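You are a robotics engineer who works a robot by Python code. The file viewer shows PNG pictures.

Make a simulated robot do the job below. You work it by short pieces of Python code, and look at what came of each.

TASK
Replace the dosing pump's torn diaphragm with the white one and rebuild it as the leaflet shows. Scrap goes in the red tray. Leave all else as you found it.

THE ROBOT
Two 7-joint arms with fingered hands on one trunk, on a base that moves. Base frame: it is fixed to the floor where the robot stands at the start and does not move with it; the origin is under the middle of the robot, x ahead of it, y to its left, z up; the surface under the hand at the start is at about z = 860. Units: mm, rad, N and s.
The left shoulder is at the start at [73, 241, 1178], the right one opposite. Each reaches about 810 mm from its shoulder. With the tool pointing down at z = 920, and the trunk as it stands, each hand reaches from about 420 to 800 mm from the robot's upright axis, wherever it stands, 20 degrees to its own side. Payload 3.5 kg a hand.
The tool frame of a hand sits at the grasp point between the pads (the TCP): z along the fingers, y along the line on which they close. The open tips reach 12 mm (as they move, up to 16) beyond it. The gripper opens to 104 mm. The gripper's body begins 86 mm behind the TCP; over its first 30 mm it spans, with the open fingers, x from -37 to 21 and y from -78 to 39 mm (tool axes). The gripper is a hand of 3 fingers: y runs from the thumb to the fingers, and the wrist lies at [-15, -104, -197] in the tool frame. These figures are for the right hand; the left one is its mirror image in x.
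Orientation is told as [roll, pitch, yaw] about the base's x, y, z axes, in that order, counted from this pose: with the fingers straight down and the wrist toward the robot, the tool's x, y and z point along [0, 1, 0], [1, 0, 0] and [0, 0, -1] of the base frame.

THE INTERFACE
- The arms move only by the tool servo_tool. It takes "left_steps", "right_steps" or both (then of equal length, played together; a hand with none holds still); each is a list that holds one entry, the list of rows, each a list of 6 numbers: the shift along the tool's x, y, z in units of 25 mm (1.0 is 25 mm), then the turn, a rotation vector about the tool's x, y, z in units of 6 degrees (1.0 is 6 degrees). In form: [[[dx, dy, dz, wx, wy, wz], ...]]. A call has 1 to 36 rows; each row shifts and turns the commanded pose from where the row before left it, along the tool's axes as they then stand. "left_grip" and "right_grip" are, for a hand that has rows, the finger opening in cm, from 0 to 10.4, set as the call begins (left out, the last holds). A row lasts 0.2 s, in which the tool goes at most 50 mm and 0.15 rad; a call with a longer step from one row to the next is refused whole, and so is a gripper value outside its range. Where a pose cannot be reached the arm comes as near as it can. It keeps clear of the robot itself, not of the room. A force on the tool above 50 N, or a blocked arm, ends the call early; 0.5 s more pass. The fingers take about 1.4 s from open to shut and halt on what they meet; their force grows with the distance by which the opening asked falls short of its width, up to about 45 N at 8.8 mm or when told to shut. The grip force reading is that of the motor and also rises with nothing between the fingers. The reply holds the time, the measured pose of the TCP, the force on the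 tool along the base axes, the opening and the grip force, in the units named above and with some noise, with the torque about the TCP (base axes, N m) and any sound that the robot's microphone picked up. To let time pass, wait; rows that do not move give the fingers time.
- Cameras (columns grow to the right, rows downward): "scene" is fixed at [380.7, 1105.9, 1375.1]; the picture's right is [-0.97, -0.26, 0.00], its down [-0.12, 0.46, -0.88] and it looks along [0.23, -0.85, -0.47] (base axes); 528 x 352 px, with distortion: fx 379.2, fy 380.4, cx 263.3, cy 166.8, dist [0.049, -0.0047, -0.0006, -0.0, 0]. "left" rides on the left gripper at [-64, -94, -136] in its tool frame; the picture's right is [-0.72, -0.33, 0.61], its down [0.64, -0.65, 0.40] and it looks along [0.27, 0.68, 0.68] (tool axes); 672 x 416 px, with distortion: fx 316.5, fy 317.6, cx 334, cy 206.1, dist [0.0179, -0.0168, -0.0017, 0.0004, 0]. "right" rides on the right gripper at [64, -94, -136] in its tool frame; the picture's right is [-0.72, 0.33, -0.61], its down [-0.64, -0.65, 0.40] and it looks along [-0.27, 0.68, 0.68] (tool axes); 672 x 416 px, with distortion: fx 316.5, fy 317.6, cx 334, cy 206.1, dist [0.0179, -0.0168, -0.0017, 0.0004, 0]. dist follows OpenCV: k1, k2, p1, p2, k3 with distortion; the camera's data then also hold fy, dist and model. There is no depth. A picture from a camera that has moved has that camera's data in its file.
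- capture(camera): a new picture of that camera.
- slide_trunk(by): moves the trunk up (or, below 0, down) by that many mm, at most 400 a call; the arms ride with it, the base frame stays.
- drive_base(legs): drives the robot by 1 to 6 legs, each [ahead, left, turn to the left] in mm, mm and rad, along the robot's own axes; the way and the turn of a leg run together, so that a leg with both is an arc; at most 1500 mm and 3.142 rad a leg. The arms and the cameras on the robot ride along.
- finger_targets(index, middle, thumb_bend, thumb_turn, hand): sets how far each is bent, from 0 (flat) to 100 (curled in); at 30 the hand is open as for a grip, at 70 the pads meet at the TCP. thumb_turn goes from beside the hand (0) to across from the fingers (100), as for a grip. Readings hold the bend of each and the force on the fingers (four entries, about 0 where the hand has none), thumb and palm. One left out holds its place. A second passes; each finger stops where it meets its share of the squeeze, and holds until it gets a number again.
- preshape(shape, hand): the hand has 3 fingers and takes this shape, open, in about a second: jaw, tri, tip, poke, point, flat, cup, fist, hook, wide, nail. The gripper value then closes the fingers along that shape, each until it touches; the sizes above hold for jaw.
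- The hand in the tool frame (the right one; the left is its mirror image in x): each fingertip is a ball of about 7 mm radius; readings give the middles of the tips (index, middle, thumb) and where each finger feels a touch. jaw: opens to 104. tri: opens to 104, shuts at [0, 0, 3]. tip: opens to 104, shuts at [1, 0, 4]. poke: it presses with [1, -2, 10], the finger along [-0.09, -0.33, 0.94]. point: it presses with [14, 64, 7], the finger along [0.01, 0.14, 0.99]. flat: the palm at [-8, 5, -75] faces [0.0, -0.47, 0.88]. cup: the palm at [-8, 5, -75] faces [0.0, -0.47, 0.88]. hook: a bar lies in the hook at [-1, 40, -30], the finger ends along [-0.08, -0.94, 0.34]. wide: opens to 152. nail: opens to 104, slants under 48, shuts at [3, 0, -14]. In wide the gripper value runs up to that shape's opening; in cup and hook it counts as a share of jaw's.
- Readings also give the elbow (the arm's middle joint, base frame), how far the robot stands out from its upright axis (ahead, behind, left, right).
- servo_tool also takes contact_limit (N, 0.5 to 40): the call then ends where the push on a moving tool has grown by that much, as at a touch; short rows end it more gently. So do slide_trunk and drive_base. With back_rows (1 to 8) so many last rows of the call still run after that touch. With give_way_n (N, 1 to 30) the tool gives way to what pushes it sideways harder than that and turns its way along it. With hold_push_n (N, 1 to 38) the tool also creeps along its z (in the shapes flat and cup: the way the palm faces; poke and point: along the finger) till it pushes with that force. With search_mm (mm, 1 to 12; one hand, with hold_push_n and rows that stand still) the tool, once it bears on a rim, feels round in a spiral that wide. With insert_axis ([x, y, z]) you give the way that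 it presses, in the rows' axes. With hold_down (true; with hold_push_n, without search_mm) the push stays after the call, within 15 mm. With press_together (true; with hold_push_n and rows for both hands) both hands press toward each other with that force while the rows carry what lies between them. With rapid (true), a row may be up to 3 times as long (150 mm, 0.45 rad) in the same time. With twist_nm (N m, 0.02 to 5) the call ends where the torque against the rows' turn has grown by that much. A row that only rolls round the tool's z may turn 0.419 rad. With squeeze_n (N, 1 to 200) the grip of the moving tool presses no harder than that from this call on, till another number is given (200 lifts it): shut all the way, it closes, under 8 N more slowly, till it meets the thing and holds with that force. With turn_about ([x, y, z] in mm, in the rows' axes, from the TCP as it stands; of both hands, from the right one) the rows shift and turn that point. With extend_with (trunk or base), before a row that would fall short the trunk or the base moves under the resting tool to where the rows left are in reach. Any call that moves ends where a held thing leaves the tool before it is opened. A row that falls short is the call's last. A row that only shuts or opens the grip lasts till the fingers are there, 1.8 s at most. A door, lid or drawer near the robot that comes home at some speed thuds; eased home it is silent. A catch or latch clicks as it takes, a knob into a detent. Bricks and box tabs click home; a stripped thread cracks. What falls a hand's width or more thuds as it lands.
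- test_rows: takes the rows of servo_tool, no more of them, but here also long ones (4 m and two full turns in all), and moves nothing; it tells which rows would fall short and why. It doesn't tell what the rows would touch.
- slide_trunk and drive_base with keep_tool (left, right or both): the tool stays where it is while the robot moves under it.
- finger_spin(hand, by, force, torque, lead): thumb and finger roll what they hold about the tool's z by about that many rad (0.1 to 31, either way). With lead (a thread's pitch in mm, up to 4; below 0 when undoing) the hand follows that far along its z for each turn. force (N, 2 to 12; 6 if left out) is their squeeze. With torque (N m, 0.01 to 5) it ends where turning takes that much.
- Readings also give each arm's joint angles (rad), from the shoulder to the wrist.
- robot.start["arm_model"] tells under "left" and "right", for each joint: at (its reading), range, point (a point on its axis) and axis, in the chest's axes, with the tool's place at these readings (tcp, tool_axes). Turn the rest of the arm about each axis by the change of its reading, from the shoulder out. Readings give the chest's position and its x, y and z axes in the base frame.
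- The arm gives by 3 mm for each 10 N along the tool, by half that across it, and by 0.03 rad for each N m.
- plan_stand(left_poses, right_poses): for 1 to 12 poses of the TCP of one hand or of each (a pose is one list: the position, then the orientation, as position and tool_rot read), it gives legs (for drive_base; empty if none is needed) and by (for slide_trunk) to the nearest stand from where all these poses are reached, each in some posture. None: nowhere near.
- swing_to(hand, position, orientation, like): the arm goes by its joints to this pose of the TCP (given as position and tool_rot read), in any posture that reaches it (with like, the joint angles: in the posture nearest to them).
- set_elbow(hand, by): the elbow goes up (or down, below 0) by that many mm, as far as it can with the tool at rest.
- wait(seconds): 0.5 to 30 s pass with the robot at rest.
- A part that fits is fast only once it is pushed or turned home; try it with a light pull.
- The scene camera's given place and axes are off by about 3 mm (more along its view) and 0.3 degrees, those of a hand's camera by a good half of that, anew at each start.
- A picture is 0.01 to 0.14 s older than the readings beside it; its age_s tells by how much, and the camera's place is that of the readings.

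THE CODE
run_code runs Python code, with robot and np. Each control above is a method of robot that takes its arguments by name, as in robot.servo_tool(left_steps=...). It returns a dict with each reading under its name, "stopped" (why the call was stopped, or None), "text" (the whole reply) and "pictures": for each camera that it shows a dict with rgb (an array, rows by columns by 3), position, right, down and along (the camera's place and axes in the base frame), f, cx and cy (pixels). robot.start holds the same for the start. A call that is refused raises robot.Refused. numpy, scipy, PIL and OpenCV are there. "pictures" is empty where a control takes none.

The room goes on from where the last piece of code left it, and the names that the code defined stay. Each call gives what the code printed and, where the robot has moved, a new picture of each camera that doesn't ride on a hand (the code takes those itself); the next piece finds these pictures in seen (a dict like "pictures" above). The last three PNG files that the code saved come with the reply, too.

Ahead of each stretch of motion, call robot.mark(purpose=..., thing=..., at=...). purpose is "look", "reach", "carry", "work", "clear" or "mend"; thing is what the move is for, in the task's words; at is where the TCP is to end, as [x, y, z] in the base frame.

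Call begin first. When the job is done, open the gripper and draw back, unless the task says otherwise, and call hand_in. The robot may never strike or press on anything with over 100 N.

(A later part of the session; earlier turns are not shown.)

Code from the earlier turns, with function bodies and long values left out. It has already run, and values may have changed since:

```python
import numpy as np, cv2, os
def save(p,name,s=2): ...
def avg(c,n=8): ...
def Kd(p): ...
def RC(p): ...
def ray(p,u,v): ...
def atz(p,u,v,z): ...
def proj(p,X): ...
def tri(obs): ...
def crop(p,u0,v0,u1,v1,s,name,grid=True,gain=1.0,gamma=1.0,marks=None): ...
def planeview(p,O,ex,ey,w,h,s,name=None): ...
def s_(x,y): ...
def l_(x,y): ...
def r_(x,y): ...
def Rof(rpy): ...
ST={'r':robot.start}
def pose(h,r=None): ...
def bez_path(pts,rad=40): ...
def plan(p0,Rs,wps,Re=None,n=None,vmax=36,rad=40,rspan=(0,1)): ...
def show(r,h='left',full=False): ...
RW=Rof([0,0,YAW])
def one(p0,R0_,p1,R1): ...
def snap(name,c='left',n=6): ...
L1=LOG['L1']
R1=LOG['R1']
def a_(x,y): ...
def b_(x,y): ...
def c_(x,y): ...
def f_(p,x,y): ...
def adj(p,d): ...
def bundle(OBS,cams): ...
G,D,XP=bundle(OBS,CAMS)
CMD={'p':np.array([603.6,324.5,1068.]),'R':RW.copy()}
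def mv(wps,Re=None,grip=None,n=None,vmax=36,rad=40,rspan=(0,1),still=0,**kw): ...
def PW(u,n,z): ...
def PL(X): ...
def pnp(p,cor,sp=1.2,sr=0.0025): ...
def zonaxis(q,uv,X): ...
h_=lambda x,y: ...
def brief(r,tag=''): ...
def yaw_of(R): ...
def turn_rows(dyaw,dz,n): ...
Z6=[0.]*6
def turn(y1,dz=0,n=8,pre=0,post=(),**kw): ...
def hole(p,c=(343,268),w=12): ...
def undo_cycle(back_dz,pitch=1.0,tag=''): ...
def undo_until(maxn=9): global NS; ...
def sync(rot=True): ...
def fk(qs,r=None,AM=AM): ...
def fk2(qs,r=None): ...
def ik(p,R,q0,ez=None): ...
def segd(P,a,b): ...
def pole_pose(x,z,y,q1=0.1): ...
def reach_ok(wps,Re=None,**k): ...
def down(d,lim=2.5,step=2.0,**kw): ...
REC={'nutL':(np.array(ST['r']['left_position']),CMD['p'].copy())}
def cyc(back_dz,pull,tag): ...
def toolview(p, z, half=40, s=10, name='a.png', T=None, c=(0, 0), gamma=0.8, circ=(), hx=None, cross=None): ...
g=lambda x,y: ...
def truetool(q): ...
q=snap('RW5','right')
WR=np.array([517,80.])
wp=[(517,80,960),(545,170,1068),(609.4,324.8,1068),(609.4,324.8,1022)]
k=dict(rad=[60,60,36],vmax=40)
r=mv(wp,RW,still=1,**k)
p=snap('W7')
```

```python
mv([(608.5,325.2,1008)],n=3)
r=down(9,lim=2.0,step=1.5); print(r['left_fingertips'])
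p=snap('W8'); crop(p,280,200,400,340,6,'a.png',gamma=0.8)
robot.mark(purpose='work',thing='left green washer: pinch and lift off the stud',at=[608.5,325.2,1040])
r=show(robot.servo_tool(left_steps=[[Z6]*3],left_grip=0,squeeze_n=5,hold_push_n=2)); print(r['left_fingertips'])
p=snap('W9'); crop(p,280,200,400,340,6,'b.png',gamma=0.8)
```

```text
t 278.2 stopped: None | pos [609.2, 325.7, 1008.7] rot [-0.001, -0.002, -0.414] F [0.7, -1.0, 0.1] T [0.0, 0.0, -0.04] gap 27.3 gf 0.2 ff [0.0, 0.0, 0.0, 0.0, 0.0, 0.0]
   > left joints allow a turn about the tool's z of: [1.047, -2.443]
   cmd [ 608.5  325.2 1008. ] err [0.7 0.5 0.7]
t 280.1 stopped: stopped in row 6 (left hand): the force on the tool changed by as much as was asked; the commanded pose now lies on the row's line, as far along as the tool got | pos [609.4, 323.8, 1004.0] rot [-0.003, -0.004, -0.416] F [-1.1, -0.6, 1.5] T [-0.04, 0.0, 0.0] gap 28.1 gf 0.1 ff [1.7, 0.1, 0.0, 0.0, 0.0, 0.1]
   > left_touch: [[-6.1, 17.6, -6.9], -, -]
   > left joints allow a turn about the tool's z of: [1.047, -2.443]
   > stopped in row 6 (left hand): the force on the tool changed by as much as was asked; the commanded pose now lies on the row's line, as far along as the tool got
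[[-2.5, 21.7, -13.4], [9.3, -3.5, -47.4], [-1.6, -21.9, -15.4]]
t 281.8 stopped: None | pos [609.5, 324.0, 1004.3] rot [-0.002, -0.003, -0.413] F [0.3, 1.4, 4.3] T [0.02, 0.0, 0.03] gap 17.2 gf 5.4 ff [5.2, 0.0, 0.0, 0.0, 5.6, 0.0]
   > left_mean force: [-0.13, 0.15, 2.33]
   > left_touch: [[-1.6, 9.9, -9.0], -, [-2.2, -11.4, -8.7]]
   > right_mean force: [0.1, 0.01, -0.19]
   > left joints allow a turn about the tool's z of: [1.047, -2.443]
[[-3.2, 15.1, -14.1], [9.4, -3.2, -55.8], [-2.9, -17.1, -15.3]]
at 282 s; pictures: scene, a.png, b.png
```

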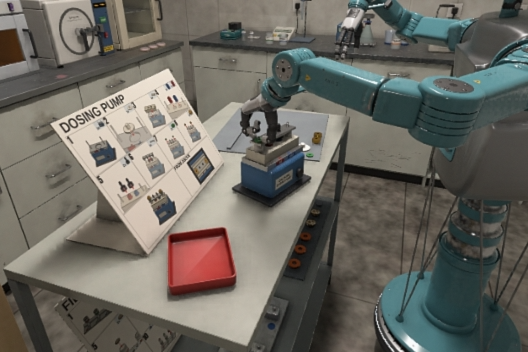

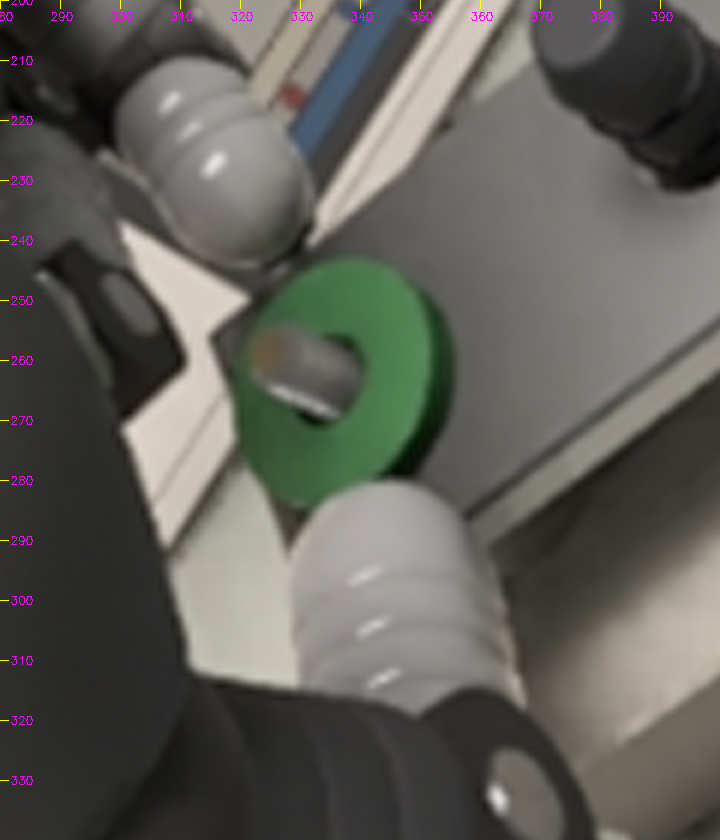

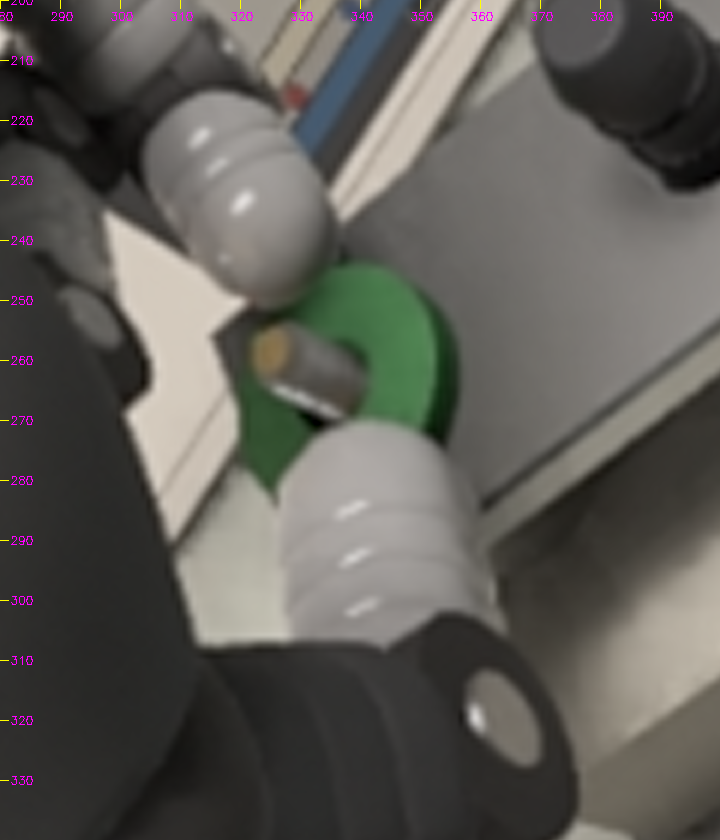

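```python
WL=np.array([572,82.])
CMD['p']=np.array([609.2,324.6,1003.8])
mv([(609.2,324.6,1030)],n=4)
p=snap('W10'); crop(p,280,200,400,340,6,'b.png',gamma=0.8)
if ST['r']['left_finger forces'][0]>1.5:
    robot.mark(purpose='carry',thing='left green washer to the mat',at=[*WL,858])
    wp=[(606,315,1056),(572,120,1052),(*WL,950),(*WL,866)]
    k=dict(rad=[22,60,45],vmax=36)
    assert reach_ok(wp,RW,**k)
    r=mv(wp,RW,**k); print(r['left_joint angles'],r['left_elbow'])
    down(14,lim=2.0,step=1.5)
    p=snap('W11'); crop(p,280,200,400,340,6,'a.png',gamma=0.8)
```

```text
t 283.0 stopped: None | pos [608.3, 323.6, 1027.3] rot [-0.003, -0.001, -0.415] F [0.0, -0.7, 0.4] T [0.03, 0.01, -0.01] gap 17.2 gf 3.5 ff [2.3, 0.0, 0.1, 0.1, 2.5, 0.0]
   > left_touch: [[-0.9, 10.1, -8.6], -, [-2.2, -12.2, -8.1]]
   > left joints allow a turn about the tool's z of: [1.047, -2.443]
   cmd [ 609.2  324.6 1030. ] err [-0.9 -1.  -2.7]
t 286.9 stopped: None | pos [571.1, 82.1, 864.1] rot [-0.001, -0.001, -0.414] F [0.6, -0.1, -0.3] T [0.0, -0.01, -0.01] gap 16.1 gf 3.0 ff [2.7, 0.0, 0.0, 0.1, 2.8, 0.1]
   > left_touch: [[-2.1, 9.2, -7.1], -, [-2.5, -12.2, -7.8]]
   > left joints allow a turn about the tool's z of: [1.571, -2.094]
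   cmd [572.  82. 866.] err [-0.9  0.1 -1.9]
[1.463, 0.548, -1.595, 1.648, 0.845, -0.967, 0.892] [336.9, 373.0, 1105.8]
t 288.6 stopped: stopped in row 6 (left hand): the force on the tool changed by as much as was asked; the commanded pose now lies on the row's line, as far along as the tool got | pos [572.2, 82.0, 860.0] rot [-0.002, -0.001, -0.415] F [0.2, -0.3, -0.1] T [0.01, 0.0, -0.01] gap 16.1 gf 3.3 ff [3.2, 0.0, 0.0, 0.1, 3.4, 0.0]
   > left_touch: [[-2.0, 9.9, -6.7], -, [-3.8, -11.1, -7.7]]
   > left joints allow a turn about the tool's z of: [1.571, -2.094]
   > stopped in row 6 (left hand): the force on the tool changed by as much as was asked; the commanded pose now lies on the row's line, as far along as the tool got
at 289 s; pictures: scene, b.png, a.png
```

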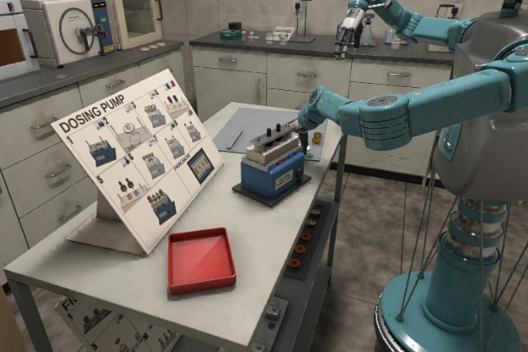

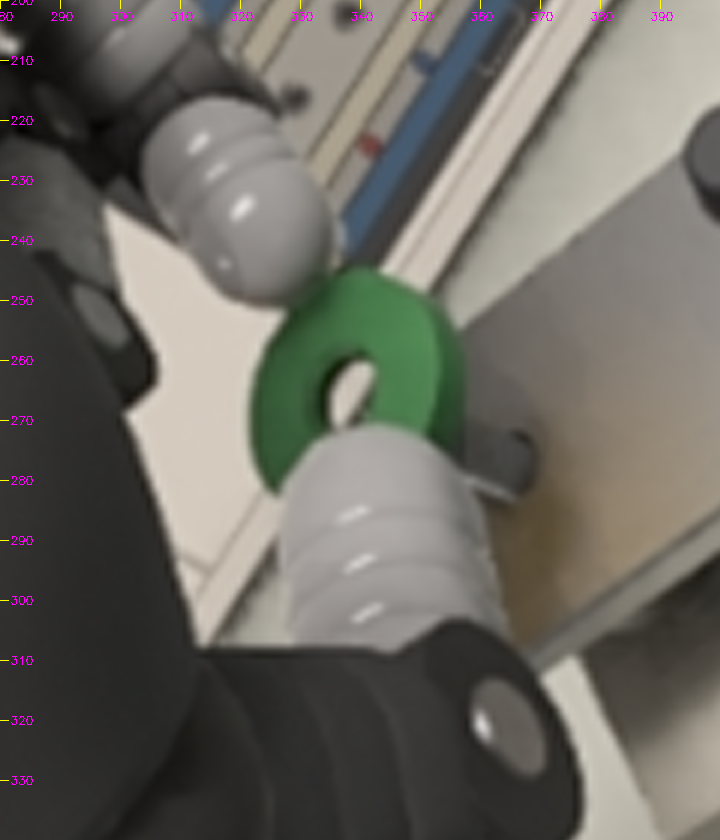

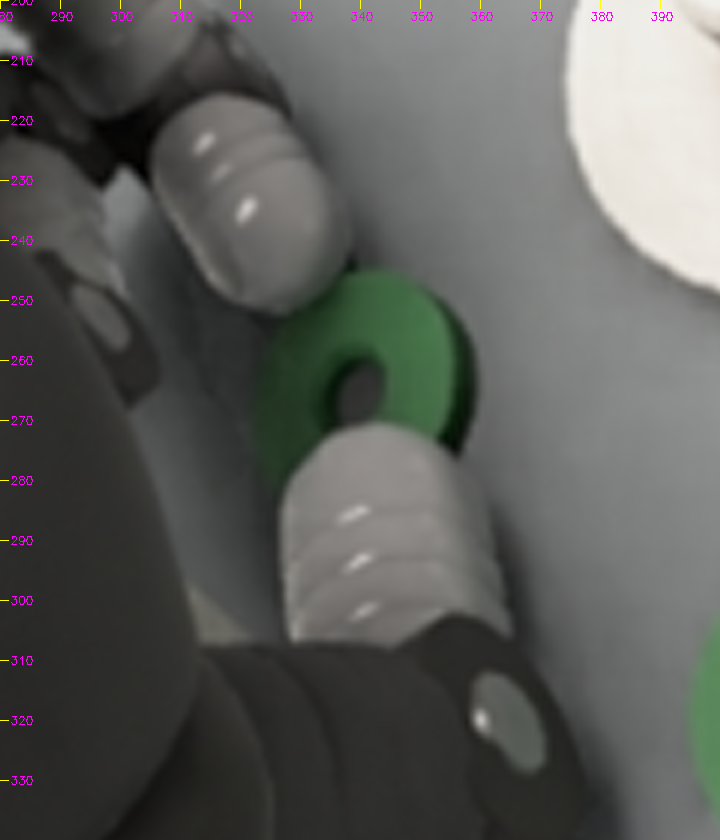

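```python
REC['WL']=(np.array(ST['r']['left_position']),CMD['p'].copy())
robot.mark(purpose='clear',thing='left green washer on the mat',at=[572,82,885])
brief(robot.servo_tool(left_steps=[[Z6]],left_grip=2.8),'open')
p=snap('WL_mat'); crop(p,280,200,400,340,5,'b.png',gamma=0.8)
CMD['p']=np.array([571.8,82,859.3])
GB=PW(-1,0,1010.5)
robot.mark(purpose='reach',thing='bridge (clamp bar) of the pump',at=list(GB))
wp=[(571.8,82,970),(575,170,1072),(GB[0],GB[1],1062)]
k=dict(rad=[60,60],vmax=40)
assert reach_ok(wp,RW,**k)
r=mv(wp,RW,**k)
r=brief(robot.preshape(shape='jaw',hand='left'),'jaw')
r=mv([(GB[0],GB[1],1036)],n=4,grip=5.0,still=1); print(r['left_fingertips'])
p=snap('B1'); save(p,'a.png',2)
toolview(p,r['left_position'][2]-1009.8,45,7,'c.png',hx=85,circ=[(59,0,3),(-57,0,3),(20,0,6),(-18,0,6)])
```

```text
open t 289.8 None [572.2, 82.1, 859.8] [-0.002, -0.001, -0.414] Fm [-0.27, -0.01, 0.43] T [0.01, 0.02, -0.02] gap 27.3 ff 0.0 0.0
t 292.7 stopped: None | pos [584.8, 269.3, 1061.9] rot [-0.002, -0.003, -0.416] F [0.5, -0.7, 0.4] T [0.04, 0.01, 0.01] gap 27.3 gf 0.0 ff [0.0, 0.0, 0.1, 0.0, 0.1, 0.1]
   > left joints allow a turn about the tool's z of: [1.396, -2.618]
   cmd [ 584.4  269.  1062. ] err [ 0.4  0.3 -0.1]
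jaw t 293.6 None [584.0, 269.0, 1062.4] [-0.002, -0.003, -0.416] Fm None T [-0.02, -0.02, 0.06] gap 97.7 ff 0.1 0.0
t 295.2 stopped: None | pos [585.5, 268.5, 1036.8] rot [-0.003, -0.001, -0.415] F [0.1, 0.3, -0.2] T [0.04, -0.05, -0.01] gap 49.4 gf 0.1 ff [0.1, 0.1, 0.0, 0.0, 0.1, 0.1]
   > left joints allow a turn about the tool's z of: [1.571, -2.618]
   cmd [ 584.4  269.  1036. ] err [ 1.1 -0.5  0.8]
[[-7.1, 29.6, 4.3], [10.6, 32.2, 3.7], [0.8, -33.4, 3.3]]
at 295 s; pictures: scene, b.png, a.png, c.png
```

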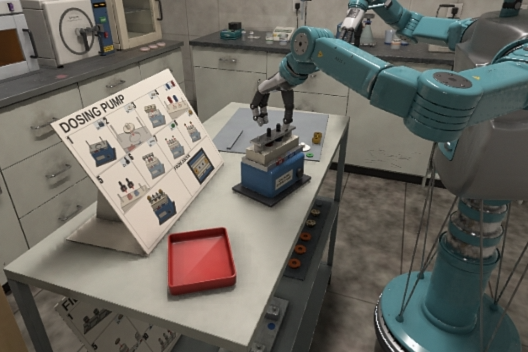

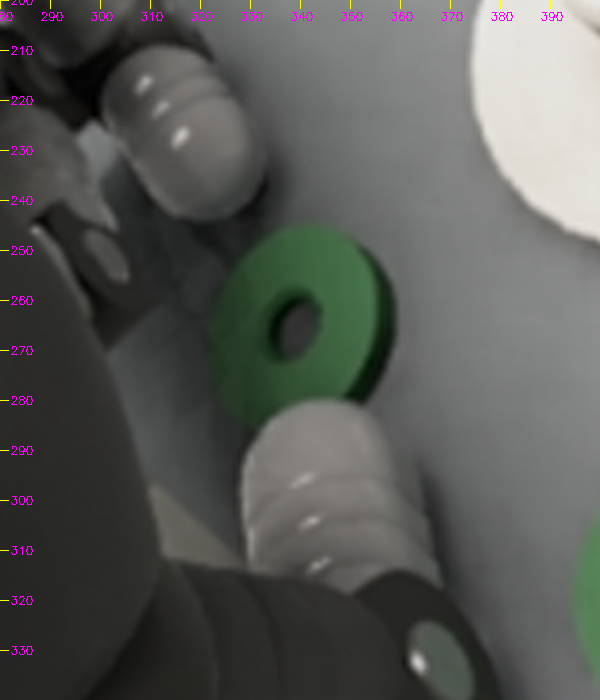

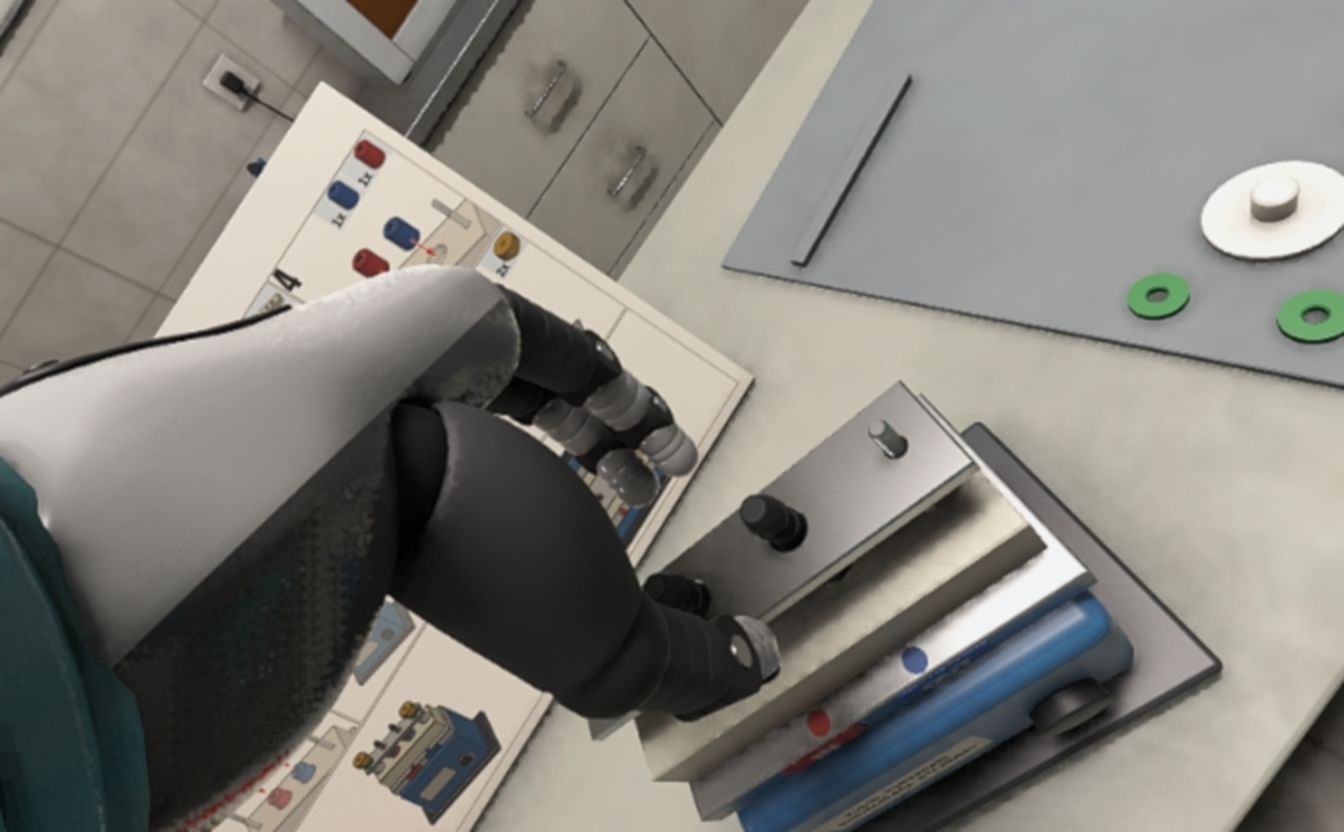

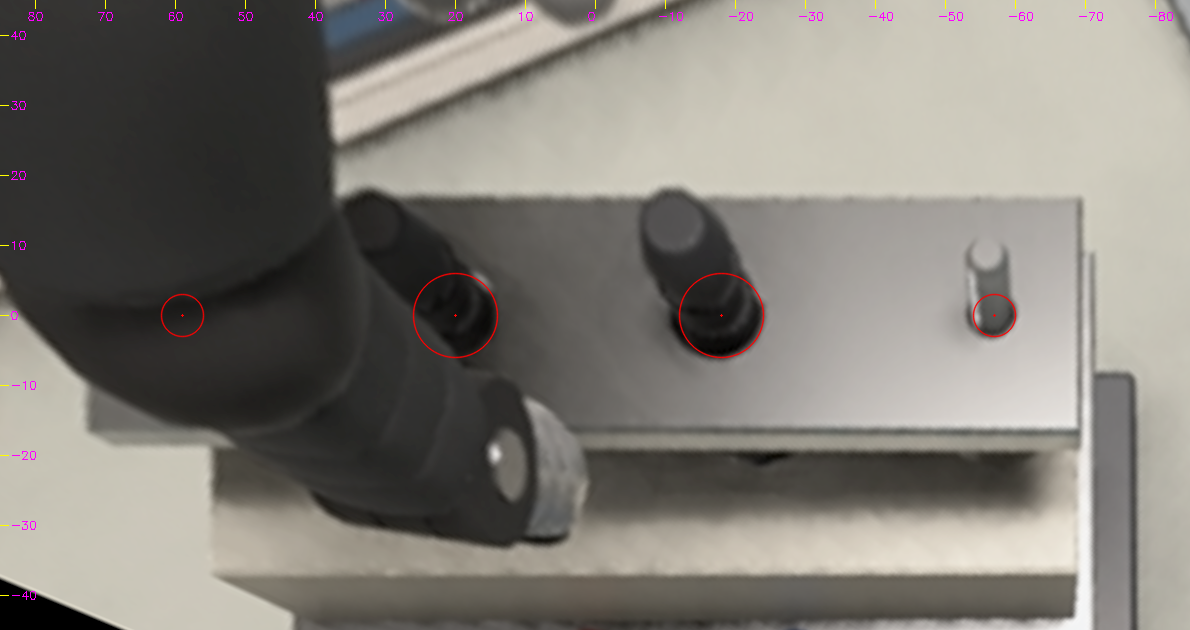

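```python
mv([(GB[0],GB[1],1010.0)],n=4)
r=brief(robot.servo_tool(left_steps=[[Z6]*2],left_grip=0,squeeze_n=14),'shut'); print(r['left_fingertips'],r['left_touch'],r['left_finger forces'])
p=snap('B2'); crop(p,270,140,520,360,4.5,'a.png',gamma=0.8)
q=snap('RB2','right'); crop(q,320,0,410,90,10,'c.png',gamma=0.8)
```

```text
t 296.3 stopped: None | pos [583.8, 269.0, 1011.3] rot [-0.001, -0.002, -0.414] F [-0.1, -0.1, 0.1] T [-0.01, -0.02, 0.03] gap 50.1 gf 0.0 ff [0.1, 0.0, 0.1, 0.1, 0.0, 0.0]
   > left joints allow a turn about the tool's z of: [1.571, -2.793]
   cmd [ 584.4  269.  1010. ] err [-0.6  0.   1.3]
shut t 297.9 None [584.2, 269.2, 1011.3] [-0.003, -0.001, -0.414] Fm [0.38, 0.04, 0.15] T [-0.05, -0.02, 0.0] gap 28.4 ff 8.6 12.8
[[-5.5, 20.8, 4.0], [10.8, 21.2, 4.1], [-0.7, -23.3, 3.5]] [[-6.2, 14.8, 3.7], [10.5, 15.7, 4.4], [-1.2, -17.9, 2.4]] [8.6, 4.8, 0.0, 0.1, 12.8, 0.0]
at 298 s; pictures: scene, a.png, c.png
```

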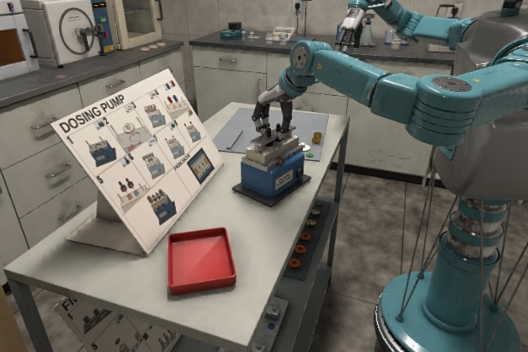

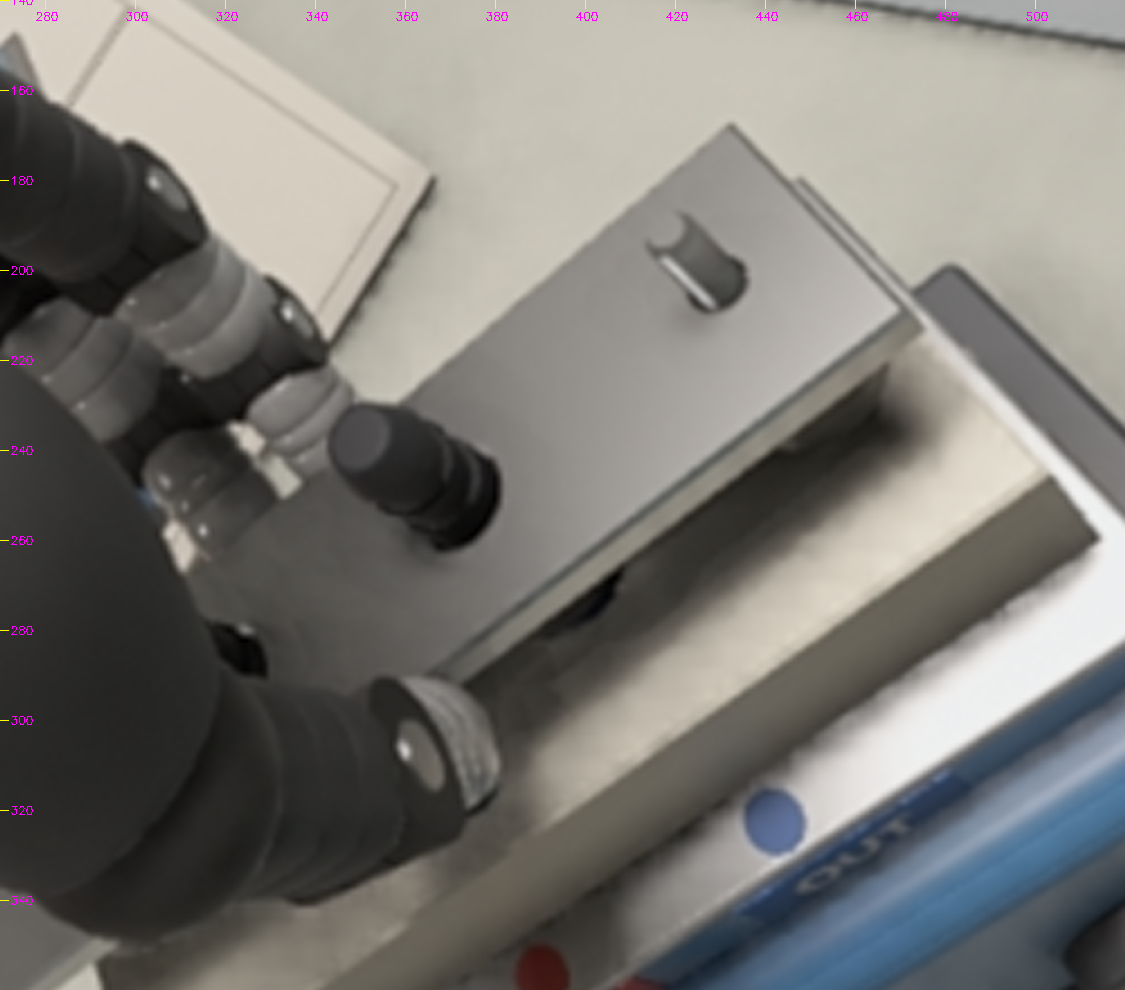

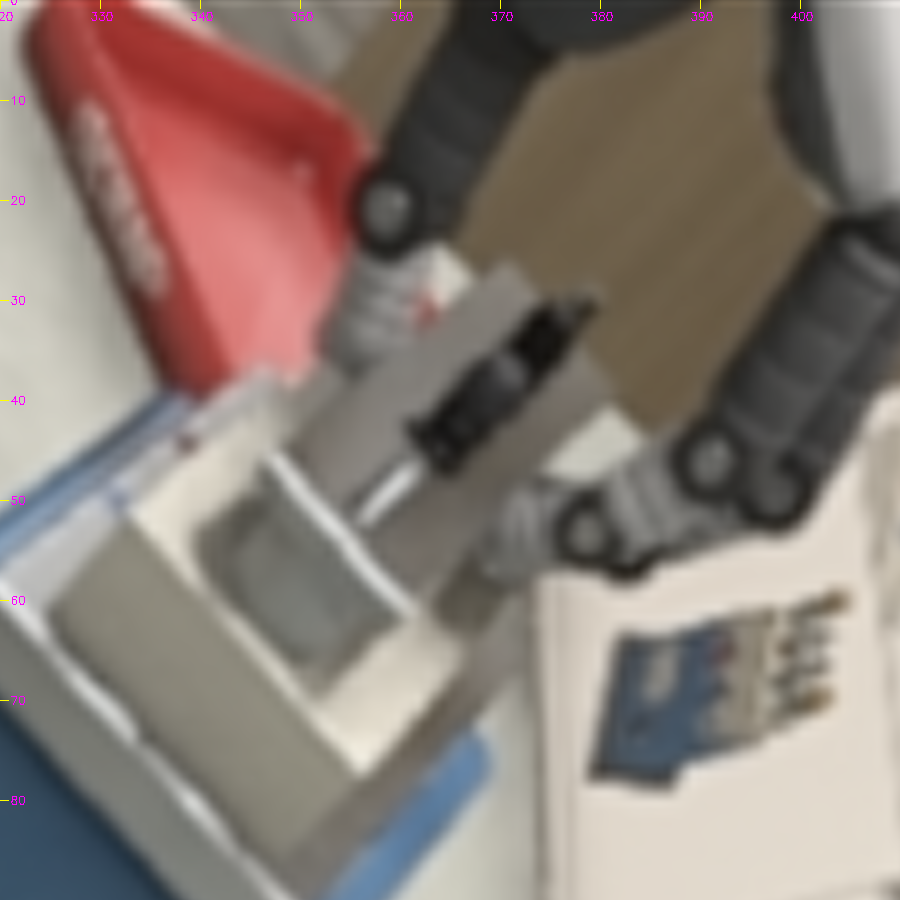

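```python
REC['bridge_pump']=(np.array(ST['r']['left_position']),CMD['p'].copy())
robot.mark(purpose='work',thing='bridge: lift off the studs',at=[GB[0],GB[1],1068])
r=mv([(GB[0],GB[1],1036)],n=7,still=2,contact_limit=10); print(r['left_finger forces'])
p=snap('B3'); crop(p,270,140,520,360,4.5,'a.png',gamma=0.8)
q=snap('RB3','right'); crop(q,320,0,410,90,10,'c.png',gamma=0.8)
```

```text
t 299.9 stopped: None | pos [584.6, 269.5, 1035.4] rot [-0.003, -0.002, -0.416] F [0.2, -0.2, -2.6] T [-0.01, -0.01, 0.0] gap 26.4 gf 14.0 ff [8.6, 5.0, 0.0, 0.0, 13.2, 0.0]
   > left_mean force: [0.46, -0.36, -2.95]
   > left_touch: [[-5.9, 17.0, 4.1], [11.0, 16.1, 3.9], [-0.3, -17.8, 3.1]]
   > right_mean force: [-0.22, 0.08, -0.4]
   > left joints allow a turn about the tool's z of: [1.571, -2.618]
   cmd [ 584.4  269.  1036. ] err [ 0.2  0.5 -0.6]
[8.6, 5.0, 0.0, 0.0, 13.2, 0.0]
at 300 s; pictures: scene, a.png, c.png
```

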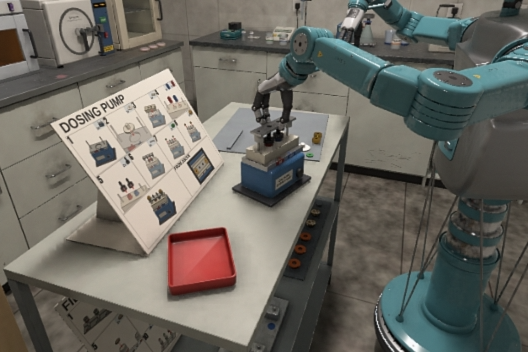

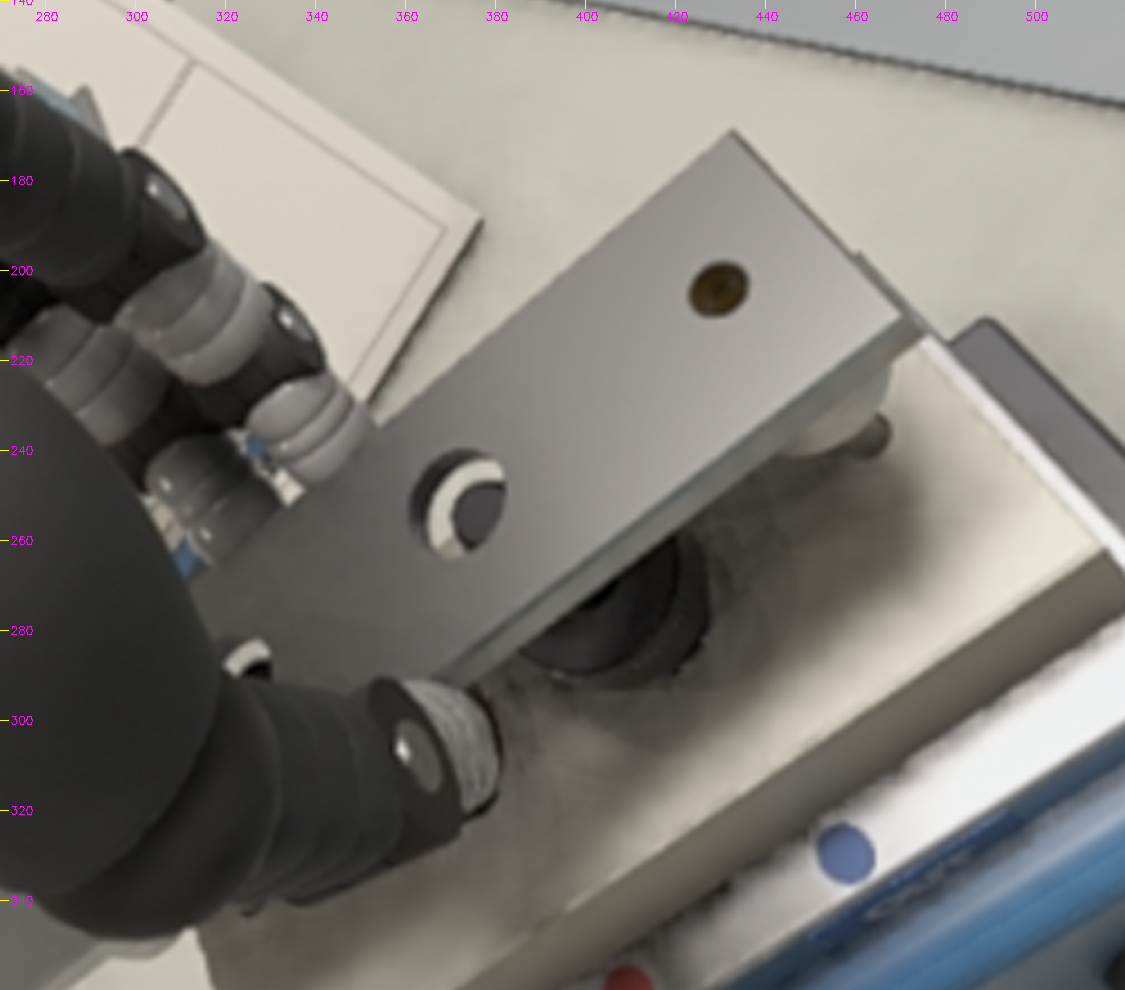

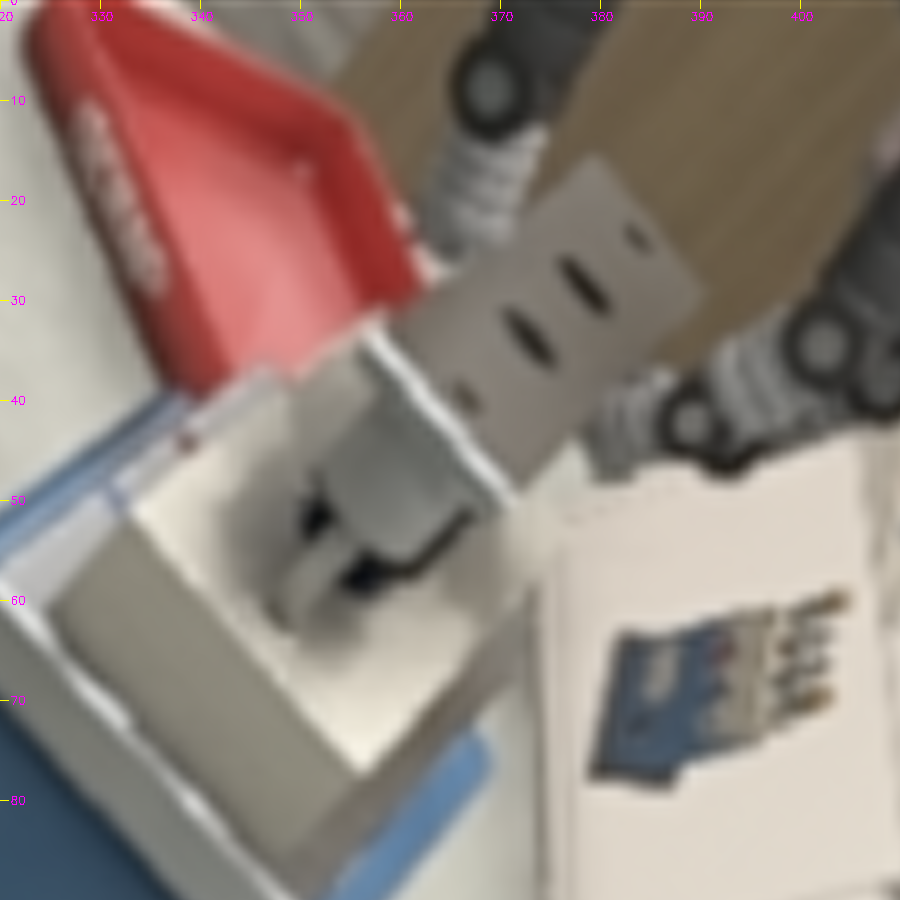

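```python
r=mv([(GB[0],GB[1],1058)],n=5,still=1,contact_limit=8)
p=snap('B4'); crop(p,270,140,520,360,4.5,'b.png',gamma=0.8)
BM=np.array([686,36.])
if not r['stopped']:
    robot.mark(purpose='carry',thing='bridge to the mat',at=[*BM,890])
    wp=[(GB[0],GB[1],1080),(660,70,1072),(*BM,980),(*BM,899)]
    k=dict(rad=[18,60,45],vmax=32)
    assert reach_ok(wp,RW,**k)
    r=mv(wp,RW,**k); print(r['left_joint angles'],r['left_elbow'])
    down(16,lim=3.5,step=1.5)
    p=snap('B5'); save(p,'a.png',2)
```

```text
t 301.4 stopped: None | pos [584.3, 268.6, 1057.5] rot [-0.003, -0.002, -0.416] F [0.6, -0.5, -2.4] T [0.02, 0.01, 0.03] gap 26.3 gf 14.0 ff [8.5, 5.0, 0.1, 0.1, 13.5, 0.1]
   > left_touch: [[-5.4, 16.9, 4.1], [11.0, 16.3, 3.8], [0.6, -18.3, 3.1]]
   > left joints allow a turn about the tool's z of: [1.396, -2.618]
   cmd [ 584.4  269.  1058. ] err [-0.1 -0.4 -0.5]
t 305.6 stopped: None | pos [686.6, 36.8, 897.7] rot [-0.003, -0.002, -0.416] F [0.0, 0.0, -2.9] T [0.03, -0.01, 0.02] gap 26.1 gf 13.6 ff [8.5, 4.9, 0.0, 0.0, 13.4, 0.0]
   > left_touch: [[-6.1, 16.1, 4.2], [11.3, 15.4, 4.2], [0.1, -17.7, 2.3]]
   > left joints allow a turn about the tool's z of: [0.349, -0.873]
   cmd [686.  36. 899.] err [ 0.6  0.8 -1.3]
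[1.534, 0.147, -1.494, 0.874, 1.155, -0.881, 0.41] [371.3, 257.8, 1121.6]
t 307.9 stopped: stopped in row 9 (left hand): the force on the tool changed by as much as was asked; the commanded pose now lies on the row's line, as far along as the tool got | pos [686.7, 36.6, 890.4] rot [-0.003, -0.002, -0.416] F [-0.1, -0.6, -1.3] T [0.03, 0.0, -0.03] gap 26.1 gf 14.3 ff [8.7, 5.2, 0.0, 0.1, 14.2, 0.0]
   > left_touch: [[-5.8, 16.0, 4.6], [11.0, 15.2, 3.7], [-0.2, -17.4, 3.1]]
   > left joints allow a turn about the tool's z of: [0.349, -0.873]
   > stopped in row 9 (left hand): the force on the tool changed by as much as was asked; the commanded pose now lies on the row's line, as far along as the tool got
at 308 s; pictures: scene, b.png, a.png
```

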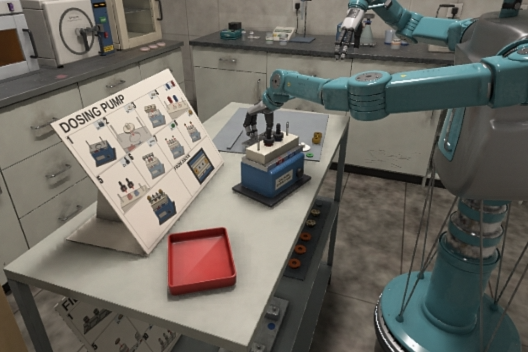

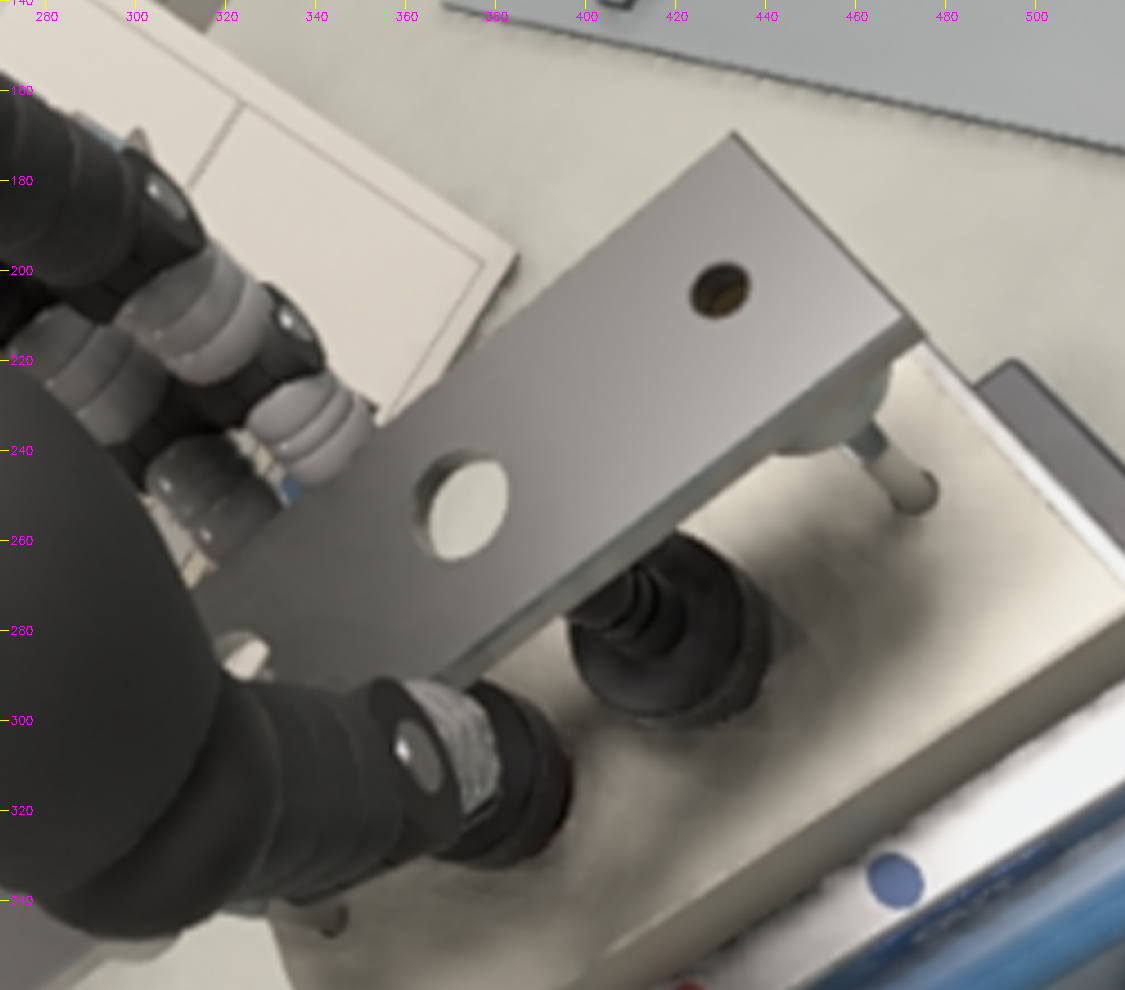

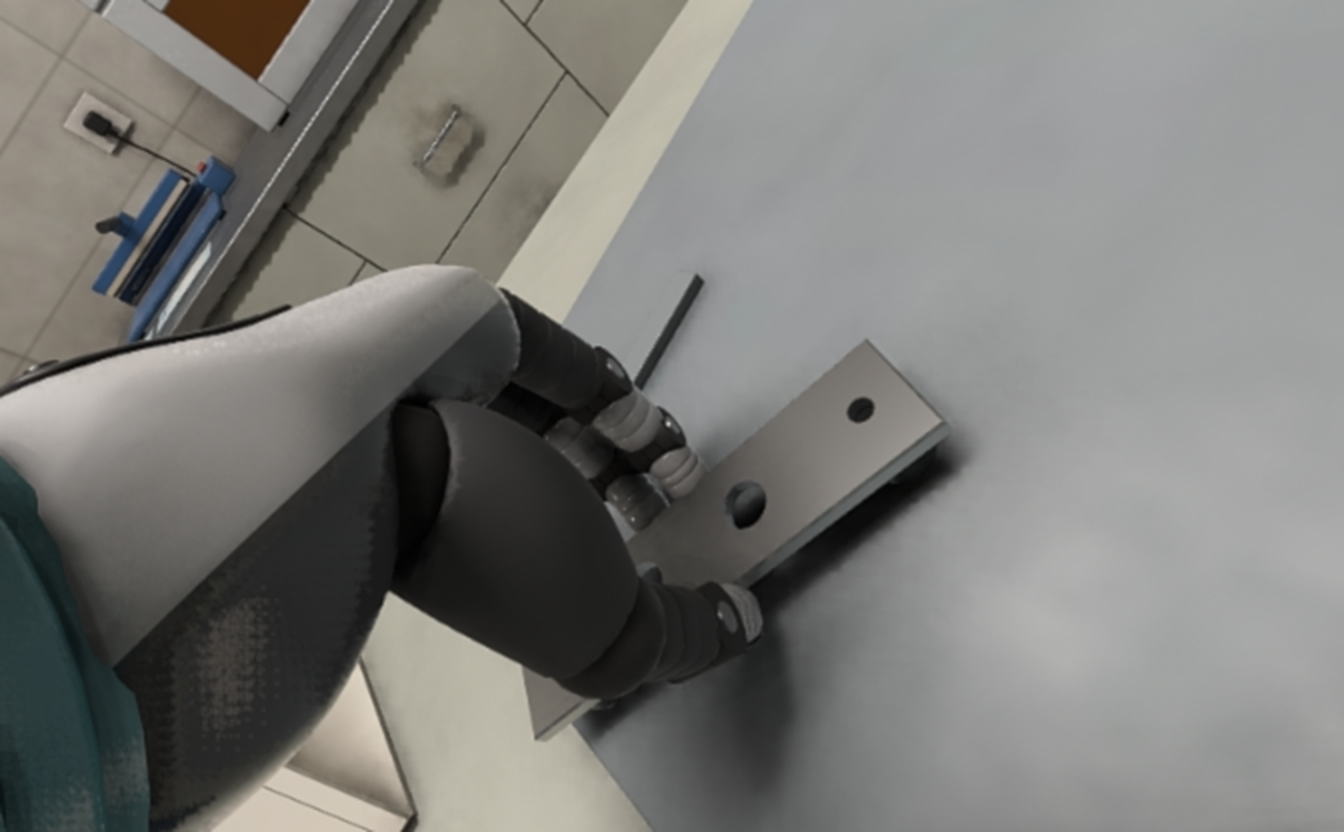

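```python
TLp,TRp,BRp=XP['leafTL'],XP['leafTR'],XP['leafBR']
ex=(TRp-TLp);w=np.linalg.norm(ex);ex/=w;ey=BRp-TRp;ey-=ex*(ey@ex);h=np.linalg.norm(ey);ey/=h
planeview(adj(L1,G[1]+D[2]),TLp+300*ex+20*ey,ex,ey,120,180,6,'a.png')
planeview(adj(L1,G[1]+D[2]),TLp+0*ex+115*ey,ex,ey,200,170,5,'b.png')
planeview(adj(R1,G[2]+D[4]),TLp+0*ex+20*ey,ex,ey,420,270,3,'c.png')
```

```text
at 308 s; pictures: a.png, b.png, c.png
```

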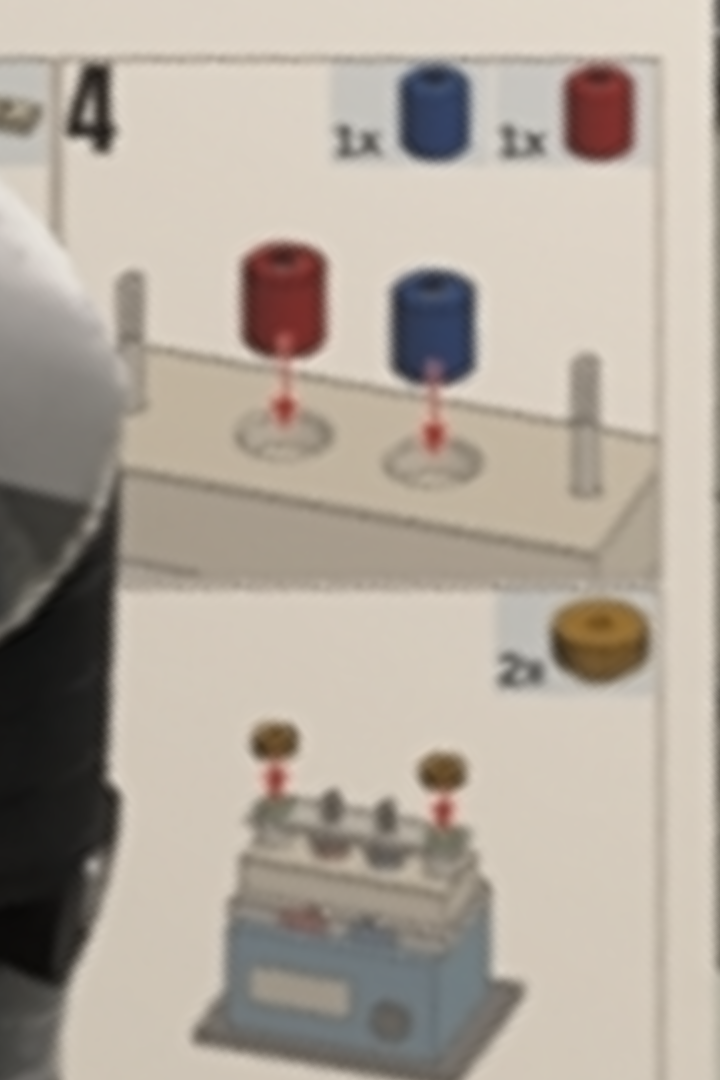

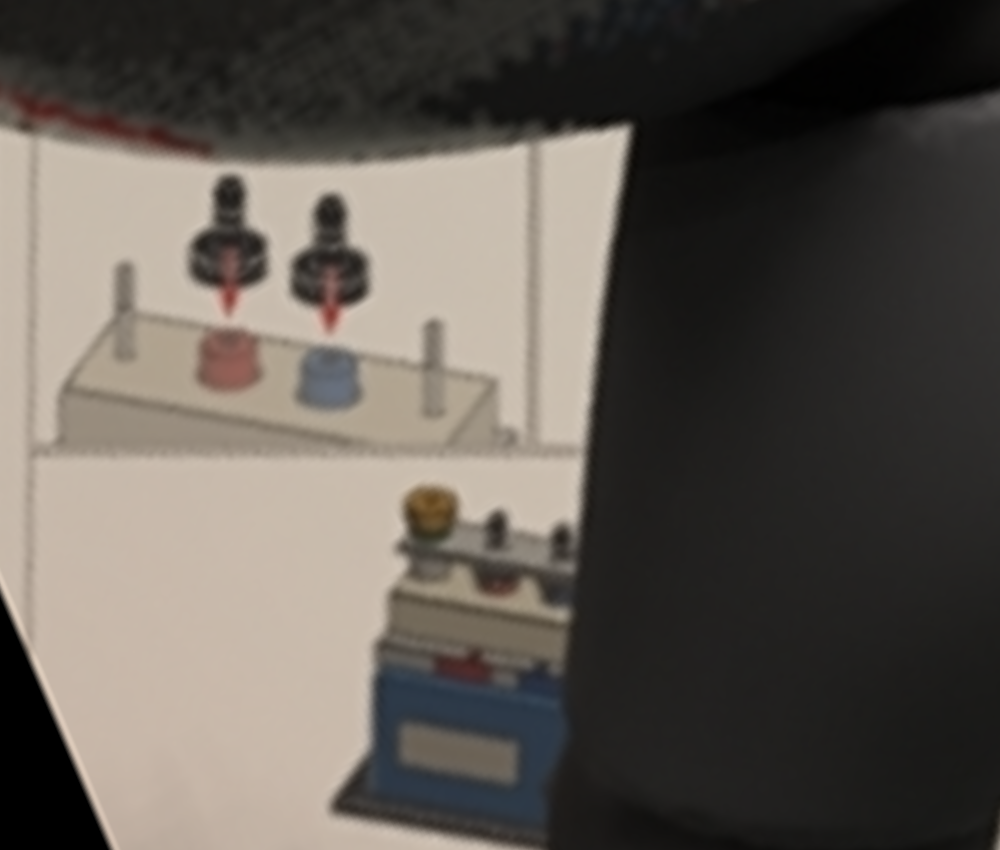

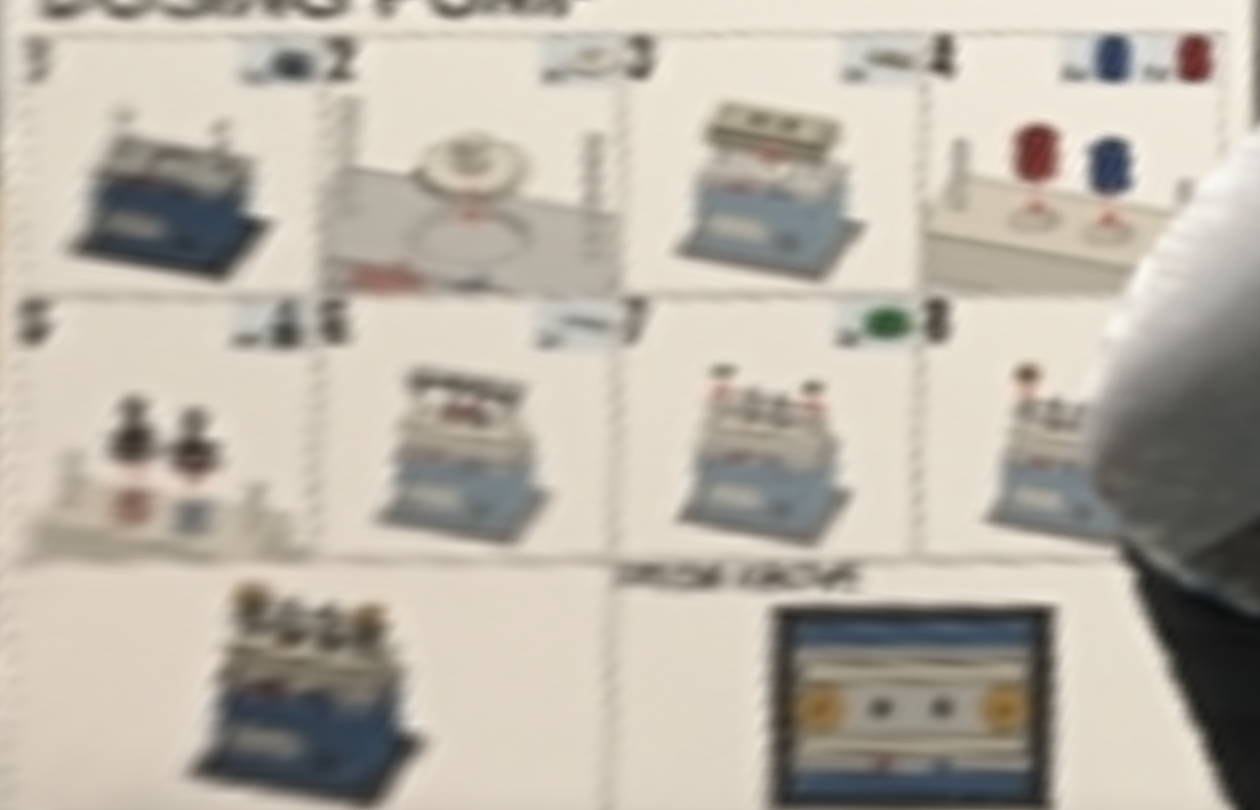

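```python
robot.mark(purpose='clear',thing='bridge on the mat',at=[686,36,925])
brief(robot.servo_tool(left_steps=[[[0,0,0.5/25,0,0,0]]]),'seat') if False else None
r=brief(robot.servo_tool(left_steps=[[[0,0,0.4/25,0,0,0],Z6,Z6]],left_grip=5.0),'open')
REC['bridge_mat']=(np.array(ST['r']['left_position']),np.array([686,36,890.]))
p=snap('bridge_mat'); crop(p,250,140,520,380,4,'b.png',gamma=0.8)
CMD['p']=np.array([686.3,36.4,890.0])
GH=PW(-1,0,980)
robot.mark(purpose='reach',thing='pump head with its valves and nozzles',at=list(GH))
wp=[(686,36,975),(650,110,1078),(GH[0],GH[1],1078),(GH[0],GH[1],1020)]
k=dict(rad=[50,60,32],vmax=40)
assert reach_ok(wp,RW,**k)
rows=plan(CMD['p'],CMD['R'],wp,RW,**k)
r=mv(wp,RW,still=1,**k)
p=snap('H1'); save(p,'a.png',2)
toolview(p,r['left_position'][2]-984.8,45,7,'c.png',hx=85,circ=[(59,0,3),(-57,0,3)])
```

```text
open t 309.6 None [686.8, 36.1, 889.7] [0.0, -0.002, -0.414] Fm [-0.12, -0.46, 0.21] T [0.0, 0.01, -0.02] gap 49.7 ff 0.0 0.0
t 313.1 stopped: None | pos [584.2, 268.6, 1020.4] rot [0.0, -0.002, -0.414] F [-0.3, 0.8, -0.4] T [0.01, 0.03, 0.06] gap 49.7 gf 0.2 ff [0.1, 0.0, 0.0, 0.0, 0.0, 0.0]
   > left joints allow a turn about the tool's z of: [1.571, -2.618]
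   cmd [ 584.4  269.  1020. ] err [-0.2 -0.4  0.4]
at 313 s; pictures: scene, b.png, a.png, c.png
```

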